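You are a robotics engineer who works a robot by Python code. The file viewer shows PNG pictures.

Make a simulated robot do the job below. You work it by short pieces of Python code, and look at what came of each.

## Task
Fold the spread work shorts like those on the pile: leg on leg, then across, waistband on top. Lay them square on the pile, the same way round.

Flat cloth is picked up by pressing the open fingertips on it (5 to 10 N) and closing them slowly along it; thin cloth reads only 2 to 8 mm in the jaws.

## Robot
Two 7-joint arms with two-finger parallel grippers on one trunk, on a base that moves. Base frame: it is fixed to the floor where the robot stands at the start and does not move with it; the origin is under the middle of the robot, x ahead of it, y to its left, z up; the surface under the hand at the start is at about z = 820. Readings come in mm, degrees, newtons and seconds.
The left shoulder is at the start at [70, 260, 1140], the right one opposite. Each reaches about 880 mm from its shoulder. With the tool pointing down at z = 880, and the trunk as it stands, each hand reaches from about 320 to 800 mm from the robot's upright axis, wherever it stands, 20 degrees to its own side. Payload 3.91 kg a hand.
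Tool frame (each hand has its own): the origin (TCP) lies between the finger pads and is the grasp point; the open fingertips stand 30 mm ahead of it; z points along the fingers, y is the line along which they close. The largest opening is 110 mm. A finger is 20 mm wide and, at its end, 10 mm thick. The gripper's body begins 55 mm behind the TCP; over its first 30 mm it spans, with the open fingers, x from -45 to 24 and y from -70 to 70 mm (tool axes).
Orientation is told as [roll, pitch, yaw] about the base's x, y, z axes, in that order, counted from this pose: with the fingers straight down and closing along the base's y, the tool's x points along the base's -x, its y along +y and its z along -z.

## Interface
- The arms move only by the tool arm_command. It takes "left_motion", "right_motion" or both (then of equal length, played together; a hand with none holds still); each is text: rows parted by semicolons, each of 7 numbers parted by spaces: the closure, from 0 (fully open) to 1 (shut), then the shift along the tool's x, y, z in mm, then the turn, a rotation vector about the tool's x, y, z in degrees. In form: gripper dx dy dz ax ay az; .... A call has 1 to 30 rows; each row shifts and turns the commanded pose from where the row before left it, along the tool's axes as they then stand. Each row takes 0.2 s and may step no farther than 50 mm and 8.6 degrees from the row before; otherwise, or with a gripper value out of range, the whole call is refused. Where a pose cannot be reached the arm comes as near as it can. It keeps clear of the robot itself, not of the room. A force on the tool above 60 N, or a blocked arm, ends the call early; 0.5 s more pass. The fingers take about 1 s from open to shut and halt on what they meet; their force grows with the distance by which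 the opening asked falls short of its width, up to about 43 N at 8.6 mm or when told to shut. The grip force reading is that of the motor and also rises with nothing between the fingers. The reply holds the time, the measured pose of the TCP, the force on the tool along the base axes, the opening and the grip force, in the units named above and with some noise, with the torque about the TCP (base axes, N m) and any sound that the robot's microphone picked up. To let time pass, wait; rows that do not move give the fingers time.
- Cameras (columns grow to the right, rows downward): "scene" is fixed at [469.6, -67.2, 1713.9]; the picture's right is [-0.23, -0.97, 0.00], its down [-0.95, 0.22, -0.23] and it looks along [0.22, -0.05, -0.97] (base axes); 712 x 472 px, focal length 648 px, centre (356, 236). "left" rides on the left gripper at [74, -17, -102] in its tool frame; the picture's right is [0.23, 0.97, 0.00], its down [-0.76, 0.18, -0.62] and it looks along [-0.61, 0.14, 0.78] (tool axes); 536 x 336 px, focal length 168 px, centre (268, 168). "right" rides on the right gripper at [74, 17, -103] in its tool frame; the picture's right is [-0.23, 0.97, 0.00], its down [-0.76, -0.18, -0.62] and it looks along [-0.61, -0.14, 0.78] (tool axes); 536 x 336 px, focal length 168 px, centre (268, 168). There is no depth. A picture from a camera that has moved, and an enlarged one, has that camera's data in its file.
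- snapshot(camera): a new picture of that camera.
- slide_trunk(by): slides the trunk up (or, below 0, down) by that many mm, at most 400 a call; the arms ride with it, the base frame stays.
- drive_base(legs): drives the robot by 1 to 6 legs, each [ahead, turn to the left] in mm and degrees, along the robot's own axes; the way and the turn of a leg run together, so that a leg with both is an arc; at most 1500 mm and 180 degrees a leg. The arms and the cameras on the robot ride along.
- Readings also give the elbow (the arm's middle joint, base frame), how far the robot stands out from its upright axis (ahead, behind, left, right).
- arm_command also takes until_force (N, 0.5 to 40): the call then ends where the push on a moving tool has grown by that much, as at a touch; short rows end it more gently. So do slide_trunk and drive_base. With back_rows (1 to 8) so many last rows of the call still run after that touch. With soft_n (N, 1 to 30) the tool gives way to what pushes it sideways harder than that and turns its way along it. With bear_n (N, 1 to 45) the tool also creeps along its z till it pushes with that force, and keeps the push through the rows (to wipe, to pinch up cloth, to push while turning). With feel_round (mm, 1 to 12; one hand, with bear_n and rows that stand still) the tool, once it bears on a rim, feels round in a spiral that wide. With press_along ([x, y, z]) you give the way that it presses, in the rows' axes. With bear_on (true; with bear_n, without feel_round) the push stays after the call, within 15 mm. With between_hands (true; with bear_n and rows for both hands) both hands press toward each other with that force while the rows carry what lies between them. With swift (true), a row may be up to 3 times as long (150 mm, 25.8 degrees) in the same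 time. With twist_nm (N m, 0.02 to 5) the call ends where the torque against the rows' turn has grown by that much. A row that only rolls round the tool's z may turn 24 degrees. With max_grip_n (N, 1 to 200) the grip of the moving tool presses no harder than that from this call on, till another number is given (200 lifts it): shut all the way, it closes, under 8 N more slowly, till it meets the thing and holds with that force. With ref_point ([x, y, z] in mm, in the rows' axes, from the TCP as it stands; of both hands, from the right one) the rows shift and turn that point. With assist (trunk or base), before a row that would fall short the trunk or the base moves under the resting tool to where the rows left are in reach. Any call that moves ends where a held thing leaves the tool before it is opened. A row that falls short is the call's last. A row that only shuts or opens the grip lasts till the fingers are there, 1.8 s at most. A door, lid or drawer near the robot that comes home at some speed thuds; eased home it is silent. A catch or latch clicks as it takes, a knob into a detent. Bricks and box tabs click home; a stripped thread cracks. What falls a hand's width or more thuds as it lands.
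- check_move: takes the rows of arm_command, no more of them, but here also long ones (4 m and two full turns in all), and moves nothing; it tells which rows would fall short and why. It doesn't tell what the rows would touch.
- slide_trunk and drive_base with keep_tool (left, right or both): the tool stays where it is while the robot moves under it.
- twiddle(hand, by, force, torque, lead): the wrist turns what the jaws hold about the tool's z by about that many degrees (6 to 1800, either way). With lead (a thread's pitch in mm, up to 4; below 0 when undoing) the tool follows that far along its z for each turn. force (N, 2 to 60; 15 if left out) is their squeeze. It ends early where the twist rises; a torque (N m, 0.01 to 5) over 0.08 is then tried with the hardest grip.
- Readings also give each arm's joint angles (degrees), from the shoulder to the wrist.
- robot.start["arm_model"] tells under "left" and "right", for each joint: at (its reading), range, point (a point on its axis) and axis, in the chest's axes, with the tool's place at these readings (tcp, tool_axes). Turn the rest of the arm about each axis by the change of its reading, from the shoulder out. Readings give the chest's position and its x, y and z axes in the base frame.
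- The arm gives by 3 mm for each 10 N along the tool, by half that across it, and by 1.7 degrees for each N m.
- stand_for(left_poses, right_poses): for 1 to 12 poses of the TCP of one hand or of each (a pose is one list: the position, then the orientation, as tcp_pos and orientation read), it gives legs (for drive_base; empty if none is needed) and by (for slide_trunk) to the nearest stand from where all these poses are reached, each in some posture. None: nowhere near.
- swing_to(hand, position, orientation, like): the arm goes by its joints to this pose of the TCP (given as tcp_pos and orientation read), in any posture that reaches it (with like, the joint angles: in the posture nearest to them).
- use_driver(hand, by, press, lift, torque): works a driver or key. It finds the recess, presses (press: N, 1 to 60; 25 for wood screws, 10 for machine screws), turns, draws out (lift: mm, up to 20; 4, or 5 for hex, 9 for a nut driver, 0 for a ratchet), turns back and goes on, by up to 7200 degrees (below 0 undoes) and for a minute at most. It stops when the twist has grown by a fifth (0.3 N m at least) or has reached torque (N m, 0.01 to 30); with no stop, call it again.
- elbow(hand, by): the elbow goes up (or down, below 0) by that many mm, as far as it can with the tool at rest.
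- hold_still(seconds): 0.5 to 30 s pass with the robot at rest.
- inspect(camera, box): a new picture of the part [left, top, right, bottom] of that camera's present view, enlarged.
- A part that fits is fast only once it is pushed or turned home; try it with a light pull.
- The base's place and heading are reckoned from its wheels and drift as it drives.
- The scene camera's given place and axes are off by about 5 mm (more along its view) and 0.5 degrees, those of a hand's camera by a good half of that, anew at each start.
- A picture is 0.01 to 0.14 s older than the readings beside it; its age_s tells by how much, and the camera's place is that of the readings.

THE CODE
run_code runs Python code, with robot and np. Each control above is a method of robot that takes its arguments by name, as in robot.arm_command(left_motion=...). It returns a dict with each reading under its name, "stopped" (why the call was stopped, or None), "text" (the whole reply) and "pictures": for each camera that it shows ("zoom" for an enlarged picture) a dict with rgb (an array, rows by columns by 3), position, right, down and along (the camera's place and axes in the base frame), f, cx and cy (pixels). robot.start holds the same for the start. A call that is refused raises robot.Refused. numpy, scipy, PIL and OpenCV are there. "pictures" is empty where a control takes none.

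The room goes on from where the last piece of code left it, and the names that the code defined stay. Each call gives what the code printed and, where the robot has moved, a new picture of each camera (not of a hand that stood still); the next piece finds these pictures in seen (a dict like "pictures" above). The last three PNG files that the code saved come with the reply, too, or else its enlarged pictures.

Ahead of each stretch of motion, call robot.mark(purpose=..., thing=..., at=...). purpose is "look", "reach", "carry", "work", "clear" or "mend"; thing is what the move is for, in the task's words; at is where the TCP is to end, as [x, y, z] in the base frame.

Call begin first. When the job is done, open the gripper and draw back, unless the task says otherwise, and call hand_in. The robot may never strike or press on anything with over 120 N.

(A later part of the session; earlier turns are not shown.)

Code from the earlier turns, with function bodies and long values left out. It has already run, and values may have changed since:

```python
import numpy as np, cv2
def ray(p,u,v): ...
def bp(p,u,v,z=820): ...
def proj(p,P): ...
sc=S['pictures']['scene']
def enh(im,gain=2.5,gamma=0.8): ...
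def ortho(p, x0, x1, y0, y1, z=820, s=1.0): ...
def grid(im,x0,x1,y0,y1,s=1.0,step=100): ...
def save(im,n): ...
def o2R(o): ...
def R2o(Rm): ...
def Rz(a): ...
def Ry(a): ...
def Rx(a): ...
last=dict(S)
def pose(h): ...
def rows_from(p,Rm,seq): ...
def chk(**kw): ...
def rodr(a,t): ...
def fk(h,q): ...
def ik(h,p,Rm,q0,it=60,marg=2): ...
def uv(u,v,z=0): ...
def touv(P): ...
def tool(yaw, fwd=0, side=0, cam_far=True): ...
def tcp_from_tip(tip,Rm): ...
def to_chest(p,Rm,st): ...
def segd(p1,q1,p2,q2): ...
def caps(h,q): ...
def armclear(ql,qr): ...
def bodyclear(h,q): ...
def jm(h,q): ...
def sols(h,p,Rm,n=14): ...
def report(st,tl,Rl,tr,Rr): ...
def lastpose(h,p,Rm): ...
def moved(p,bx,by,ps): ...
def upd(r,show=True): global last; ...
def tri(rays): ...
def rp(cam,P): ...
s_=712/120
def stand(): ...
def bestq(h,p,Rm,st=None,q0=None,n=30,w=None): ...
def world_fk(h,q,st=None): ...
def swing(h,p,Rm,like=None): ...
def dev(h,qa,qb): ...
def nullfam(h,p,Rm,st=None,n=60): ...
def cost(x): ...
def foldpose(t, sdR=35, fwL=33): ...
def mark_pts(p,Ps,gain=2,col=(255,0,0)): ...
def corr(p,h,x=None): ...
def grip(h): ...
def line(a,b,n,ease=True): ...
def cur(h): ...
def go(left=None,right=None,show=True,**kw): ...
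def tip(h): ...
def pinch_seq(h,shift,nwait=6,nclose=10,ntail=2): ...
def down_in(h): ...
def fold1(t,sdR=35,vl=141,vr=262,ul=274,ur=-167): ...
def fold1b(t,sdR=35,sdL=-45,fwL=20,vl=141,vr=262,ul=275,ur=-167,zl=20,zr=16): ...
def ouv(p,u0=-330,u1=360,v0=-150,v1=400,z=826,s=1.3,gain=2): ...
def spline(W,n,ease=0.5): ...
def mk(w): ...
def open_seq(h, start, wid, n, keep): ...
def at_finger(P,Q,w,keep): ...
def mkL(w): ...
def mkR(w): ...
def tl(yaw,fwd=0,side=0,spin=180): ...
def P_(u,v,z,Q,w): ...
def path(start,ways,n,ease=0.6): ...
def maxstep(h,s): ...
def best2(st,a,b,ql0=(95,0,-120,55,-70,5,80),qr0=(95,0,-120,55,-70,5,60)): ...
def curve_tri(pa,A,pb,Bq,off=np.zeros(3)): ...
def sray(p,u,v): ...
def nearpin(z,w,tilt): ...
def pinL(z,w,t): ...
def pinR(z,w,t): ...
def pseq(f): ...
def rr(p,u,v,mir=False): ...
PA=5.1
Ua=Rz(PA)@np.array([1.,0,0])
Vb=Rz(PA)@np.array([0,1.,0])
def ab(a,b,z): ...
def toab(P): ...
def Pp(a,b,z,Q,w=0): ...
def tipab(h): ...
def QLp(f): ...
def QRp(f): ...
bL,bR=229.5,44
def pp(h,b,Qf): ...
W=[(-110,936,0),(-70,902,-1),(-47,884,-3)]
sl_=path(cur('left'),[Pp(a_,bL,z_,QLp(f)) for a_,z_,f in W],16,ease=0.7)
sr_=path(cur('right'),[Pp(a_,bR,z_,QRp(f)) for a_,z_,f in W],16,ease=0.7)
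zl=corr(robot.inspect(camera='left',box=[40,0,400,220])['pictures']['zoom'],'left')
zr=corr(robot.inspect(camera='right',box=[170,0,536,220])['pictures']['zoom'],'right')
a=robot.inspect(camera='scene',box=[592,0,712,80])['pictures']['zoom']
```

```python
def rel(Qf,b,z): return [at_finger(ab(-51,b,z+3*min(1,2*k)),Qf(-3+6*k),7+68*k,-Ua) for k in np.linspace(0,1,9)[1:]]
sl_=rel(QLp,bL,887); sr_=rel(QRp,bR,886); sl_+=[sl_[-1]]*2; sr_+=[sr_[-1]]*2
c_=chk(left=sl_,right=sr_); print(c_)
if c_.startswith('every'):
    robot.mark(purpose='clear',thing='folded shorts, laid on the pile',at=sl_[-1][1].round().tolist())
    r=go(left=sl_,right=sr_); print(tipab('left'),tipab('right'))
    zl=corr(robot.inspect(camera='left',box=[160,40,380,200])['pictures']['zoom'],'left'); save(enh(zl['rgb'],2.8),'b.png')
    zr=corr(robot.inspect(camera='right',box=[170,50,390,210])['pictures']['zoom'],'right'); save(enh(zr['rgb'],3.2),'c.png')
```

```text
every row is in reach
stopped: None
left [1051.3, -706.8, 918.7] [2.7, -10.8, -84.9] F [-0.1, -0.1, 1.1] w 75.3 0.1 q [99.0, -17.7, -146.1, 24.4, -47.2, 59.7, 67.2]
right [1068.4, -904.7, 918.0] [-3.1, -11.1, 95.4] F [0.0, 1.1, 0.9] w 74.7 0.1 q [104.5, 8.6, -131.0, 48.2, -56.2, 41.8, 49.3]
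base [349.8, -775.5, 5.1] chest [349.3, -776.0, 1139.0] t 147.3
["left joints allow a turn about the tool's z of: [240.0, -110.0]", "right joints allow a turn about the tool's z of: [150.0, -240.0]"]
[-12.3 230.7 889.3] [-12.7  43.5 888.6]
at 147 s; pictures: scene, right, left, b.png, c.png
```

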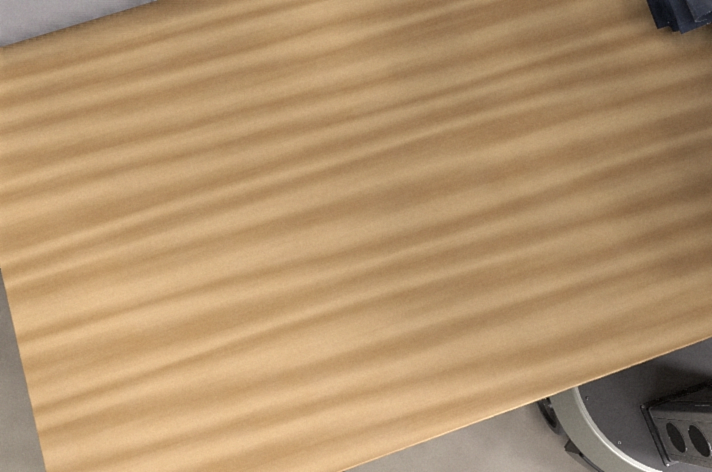

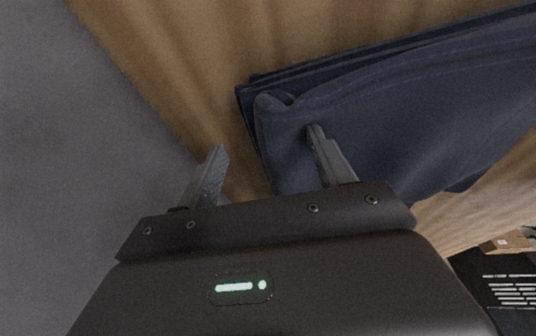

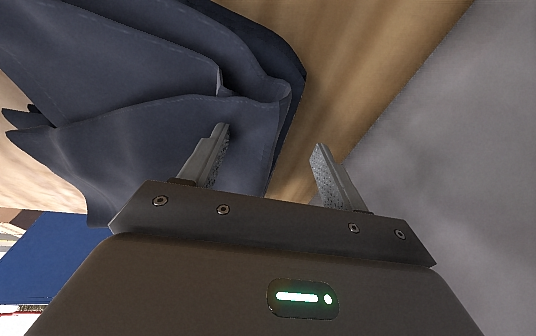

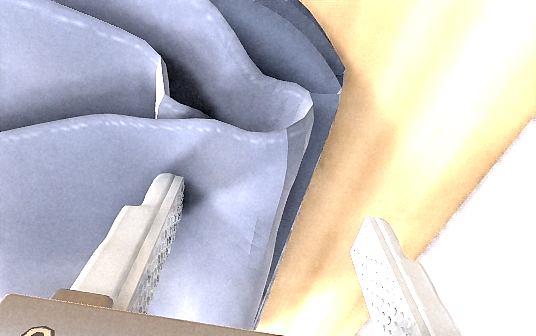

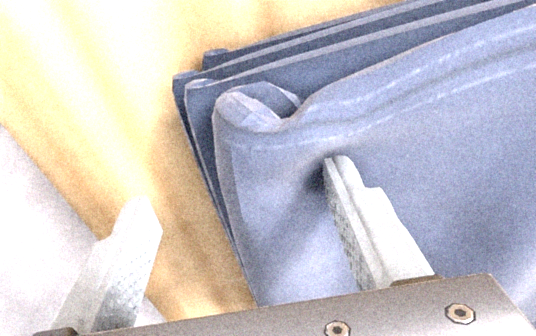

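```python
sl_=path(cur('left'),[Pp(-18,bL+2,925,QLp(6),80),Pp(-110,bL+25,1010,tl(PA,5,-8,270),100)],12)
sr_=path(cur('right'),[Pp(-18,bR-2,925,QRp(6),80),Pp(-110,bR-10,1010,tl(PA,5,8,90),100)],12)
c_=chk(left=sl_,right=sr_); print(c_)
if c_.startswith('every'):
    robot.mark(purpose='clear',thing='folded shorts, laid on the pile',at=sl_[-1][1].round().tolist())
    r=go(left=sl_,right=sr_); print(tipab('left'),tipab('right'))
    zl=corr(robot.inspect(camera='left',box=[150,0,420,200])['pictures']['zoom'],'left'); save(enh(zl['rgb'],2.8),'b.png')
    zr=corr(robot.inspect(camera='right',box=[130,0,420,200])['pictures']['zoom'],'right'); save(enh(zr['rgb'],3.2),'c.png')
    B=(760,1140,-1000,-590)
    save(np.hstack([grid(enh(ortho(zl,*B,z=885,s=1.6),2.5),*B,s=1.6,step=50),grid(enh(ortho(zr,*B,z=885,s=1.6),3),*B,s=1.6,step=50)]),'a.png')
```

```text
every row is in reach
stopped: None
left [950.1, -693.2, 1039.4] [5.2, -8.2, -84.8] F [-0.3, 0.0, 0.4] w 99.2 0.0 q [118.6, 1.9, -113.0, 71.6, -67.7, 31.8, 73.8]
right [970.3, -921.3, 1040.1] [-5.3, -7.9, 94.9] F [-0.2, 0.5, 0.7] w 99.2 0.0 q [121.7, 22.8, -117.6, 84.1, -68.3, 29.6, 63.1]
base [349.8, -775.5, 5.1] chest [349.1, -776.1, 1138.3] t 150.1
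["left joints allow a turn about the tool's z of: [270.0, -100.0]", "right joints allow a turn about the tool's z of: [110.0, -250.0]"]
[-110.6  254.6 1009.8] [-110.7   34.  1010.5]
at 150 s; pictures: scene, right, left, b.png, c.png, a.png
```

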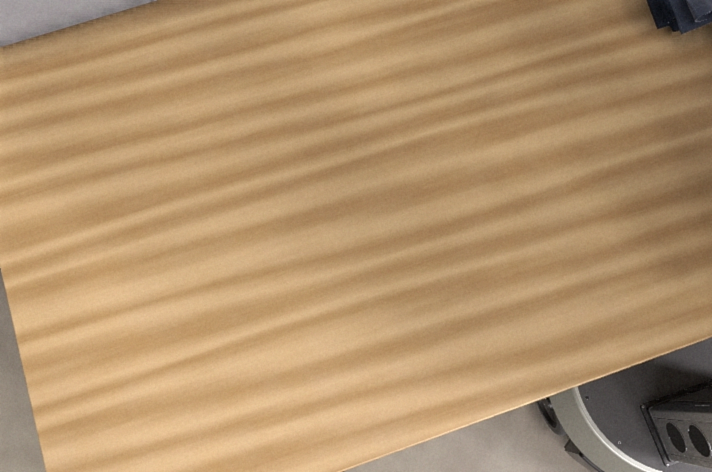

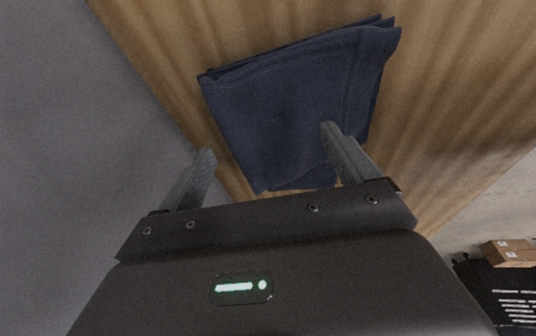

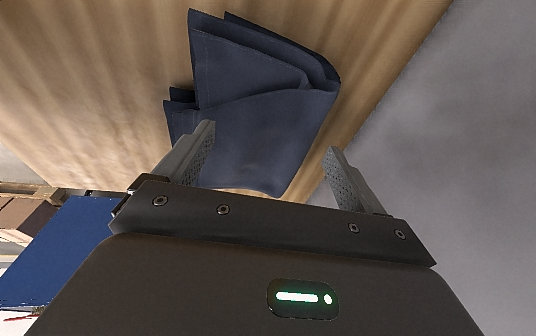

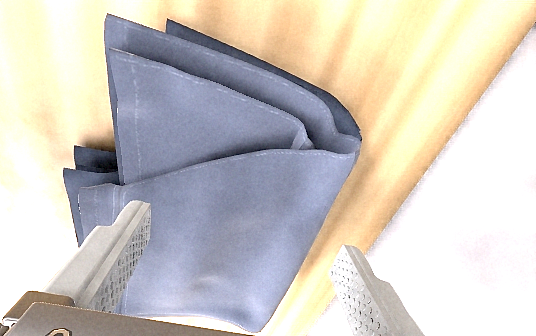

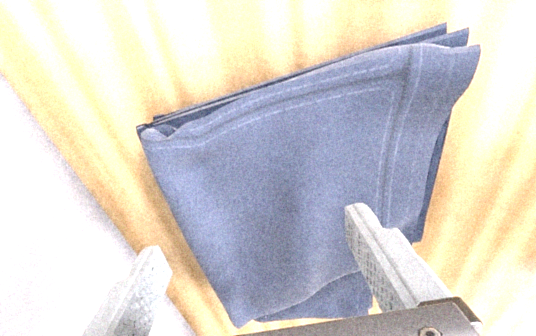

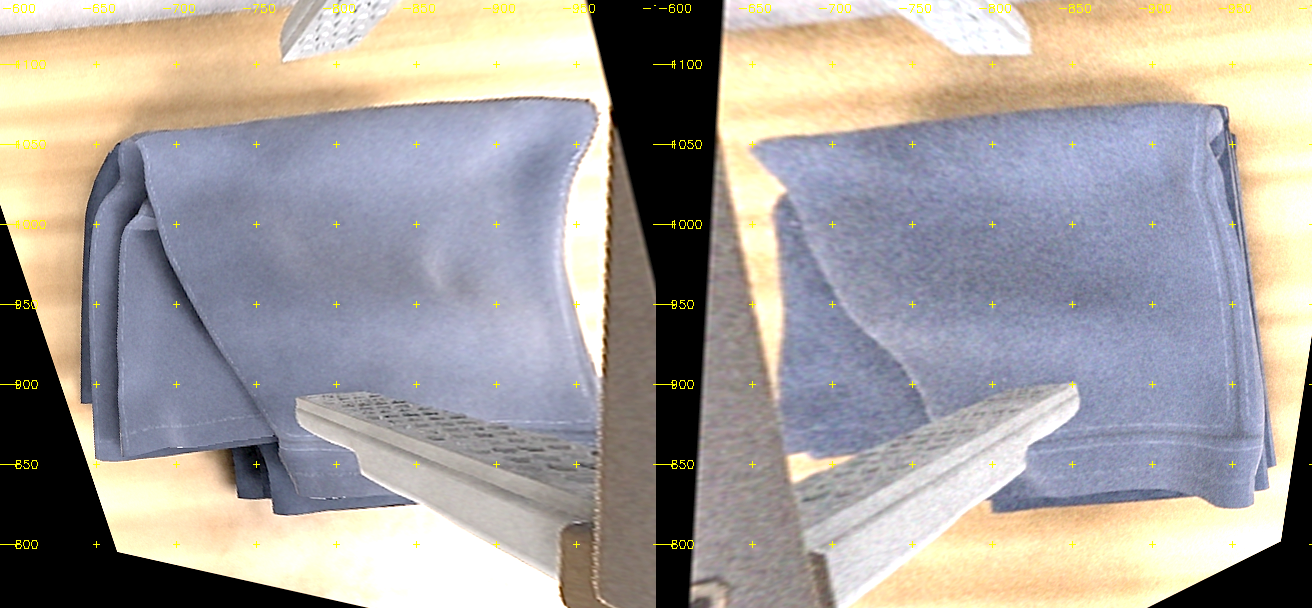

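```python
b=corr(robot.inspect(camera='left',box=[270,40,360,110])['pictures']['zoom'],'left'); save(enh(b['rgb'],2.8),'a.png')
c=corr(robot.inspect(camera='right',box=[185,0,415,110])['pictures']['zoom'],'right'); save(enh(c['rgb'],3),'b.png')
d=corr(robot.inspect(camera='left',box=[150,70,230,150])['pictures']['zoom'],'left'); save(enh(d['rgb'],3),'c.png')
for n,ql_,qr_ in [('fold left',(355,153),(238,326)),('fold right',(259,331),(143,140))]:
    X,e=tri([ray(zl,*ql_),ray(zr,*qr_)]); print(n,toab(X).round(),e)
sa=robot.inspect(camera='scene',box=[592,0,712,80])['pictures']['zoom']
def sray2(p,u,v): o,dd=ray(p,u,v); return o-7*Ua-8*Vb,dd
for n,ql_,qs in [('hem low',(106,14),(528,204)),('hem top',(108,47),(618,126))]:
    X,e=tri([ray(zl,*ql_),sray2(sa,*qs)]); print(n,toab(X).round(),e)
print('waist right corner',[toab(bp(zr,480,46,zz)).round().tolist() for zz in (875,885,895)])
print('pile waist right corner',toab(bp(zr,468,28,850)).round())
```

```text
fold left [-18. 272. 896.] [1.4, 1.4]
fold right [-19.   3. 896.] [0.4, 0.4]
hem low [-213.  307.  856.] [0.9, 0.9]
hem top [-209.  293.  876.] [0.2, 0.2]
waist right corner [[-267.0, 4.0, 875.0], [-262.0, 2.0, 885.0], [-257.0, -1.0, 895.0]]
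pile waist right corner [-268.   -2.  850.]
at 150 s; pictures: a.png, b.png, c.png
```

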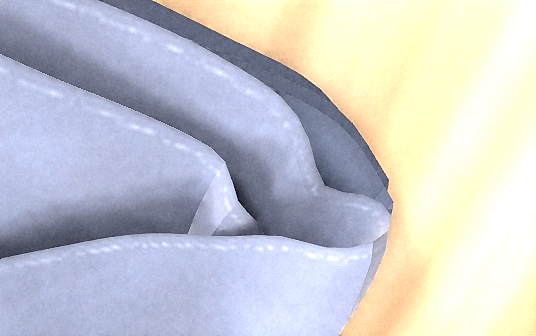

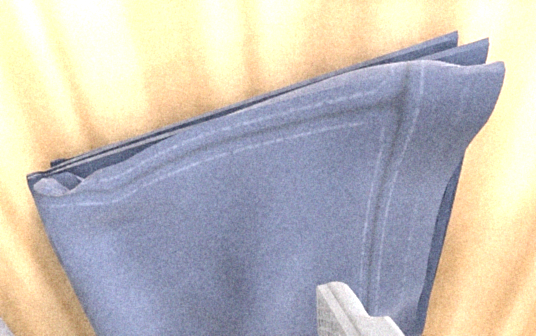

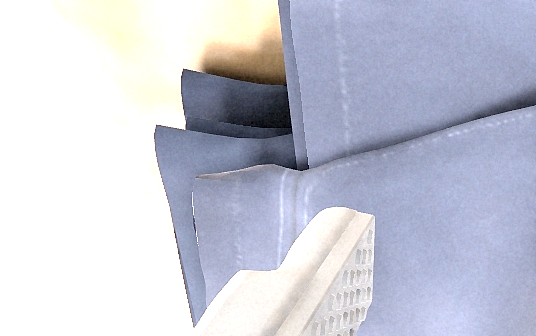

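```python
def ctri(pa,A,pb,Bq):
    Bq=np.array(Bq,float); t=np.linspace(0,len(Bq)-1,120); Bs=np.c_[np.interp(t,np.arange(len(Bq)),Bq[:,0]),np.interp(t,np.arange(len(Bq)),Bq[:,1])]
    for q in A:
        X,e=min((tri([ray(pa,*q),ray(pb,*b_)]) for b_ in Bs),key=lambda t:t[1][0]); print(q,toab(X).round(),e[0])
print('outer edge'); ctri(zl,[(170,172),(200,163),(240,152),(280,149),(320,151)],zr,[(238,326),(255,318),(285,308),(312,294),(332,279),(360,270)])
print('centre side'); ctri(zl,[(240,324),(215,316),(190,314),(160,317),(135,314)],zr,[(143,140),(165,143),(195,135),(230,108),(280,88),(330,72),(410,52)])
print(last['left_gripper_width'],last['right_gripper_width'])
```

```text
outer edge
(170, 172) [-164.  214.  877.] 0.3
(200, 163) [-138.  230.  881.] 0.2
(240, 152) [-107.  247.  884.] 0.1
(280, 149) [-75. 258. 887.] 0.4
(320, 151) [-43. 265. 891.] 0.3
centre side
(240, 324) [-49.  10. 892.] 0.0
(215, 316) [-85.   4. 878.] 0.1
(190, 314) [-121.   -1.  875.] 0.2
(160, 317) [-164.   -5.  882.] 0.4
(135, 314) [-198.   -5.  881.] 0.3
99.2 99.2
at 150 s; pictures: none, as the robot has not moved
```

```python
sl_=path(cur('left'),[Pp(-340,300,1050,tl(PA,5,-8,270),110)],10)
sr_=path(cur('right'),[Pp(-340,30,1050,tl(PA,5,8,90),110)],10)
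c_=chk(left=sl_,right=sr_); print(c_)
if c_.startswith('every'):
    robot.mark(purpose='clear',thing='folded shorts, laid on the pile',at=sl_[-1][1].round().tolist())
    r=go(left=sl_,right=sr_)
    zl=corr(robot.inspect(camera='left',box=[250,30,450,200])['pictures']['zoom'],'left'); save(enh(zl['rgb'],2.5),'b.png')
    zr=corr(robot.inspect(camera='right',box=[60,0,290,170])['pictures']['zoom'],'right'); save(enh(zr['rgb'],3),'c.png')
```

```text
every row is in reach
stopped: None
left [718.5, -668.5, 1080.1] [4.9, -7.9, -84.8] F [0.0, 0.3, 0.6] w 110.0 0.0 q [128.0, 19.1, -91.6, 128.8, -68.4, 26.7, 117.6]
right [742.5, -946.2, 1080.6] [-4.8, -8.1, 95.1] F [0.3, 1.4, 0.2] w 108.2 0.1 q [134.3, 40.1, -100.1, 137.1, -68.9, 30.4, 103.2]
base [349.8, -775.5, 5.1] chest [348.9, -776.3, 1139.7] t 152.6
["left joints allow a turn about the tool's z of: [290.0, -50.0]", "right joints allow a turn about the tool's z of: [70.0, -270.0]"]
at 153 s; pictures: scene, right, left, b.png, c.png
```

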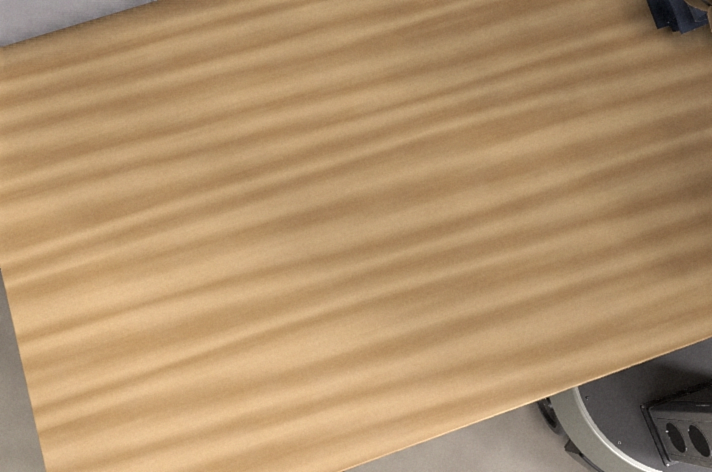

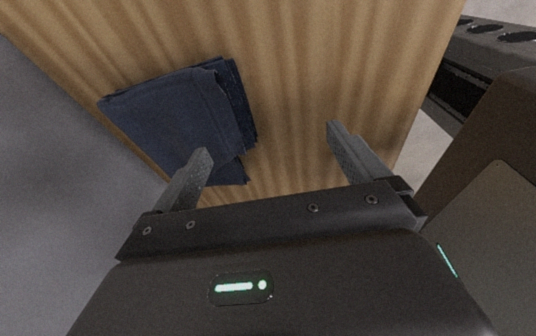

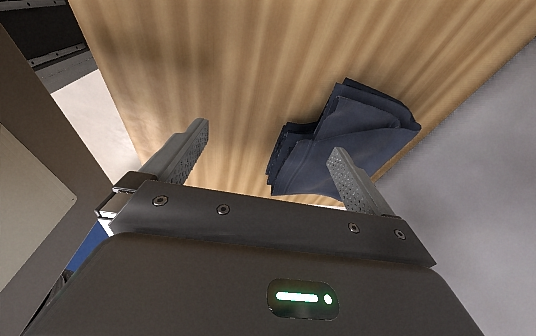

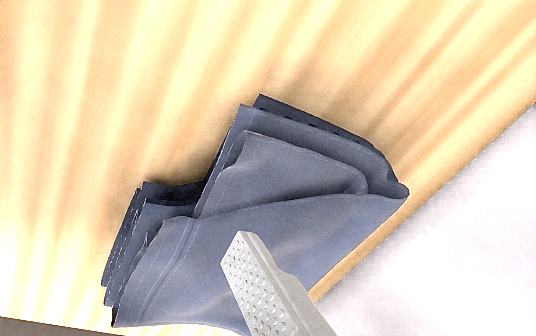

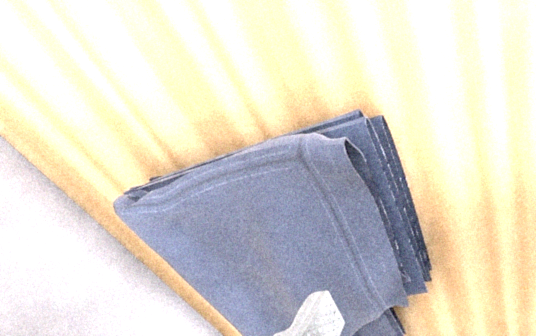

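Request:
hand_in()

```text
Handed in.
```

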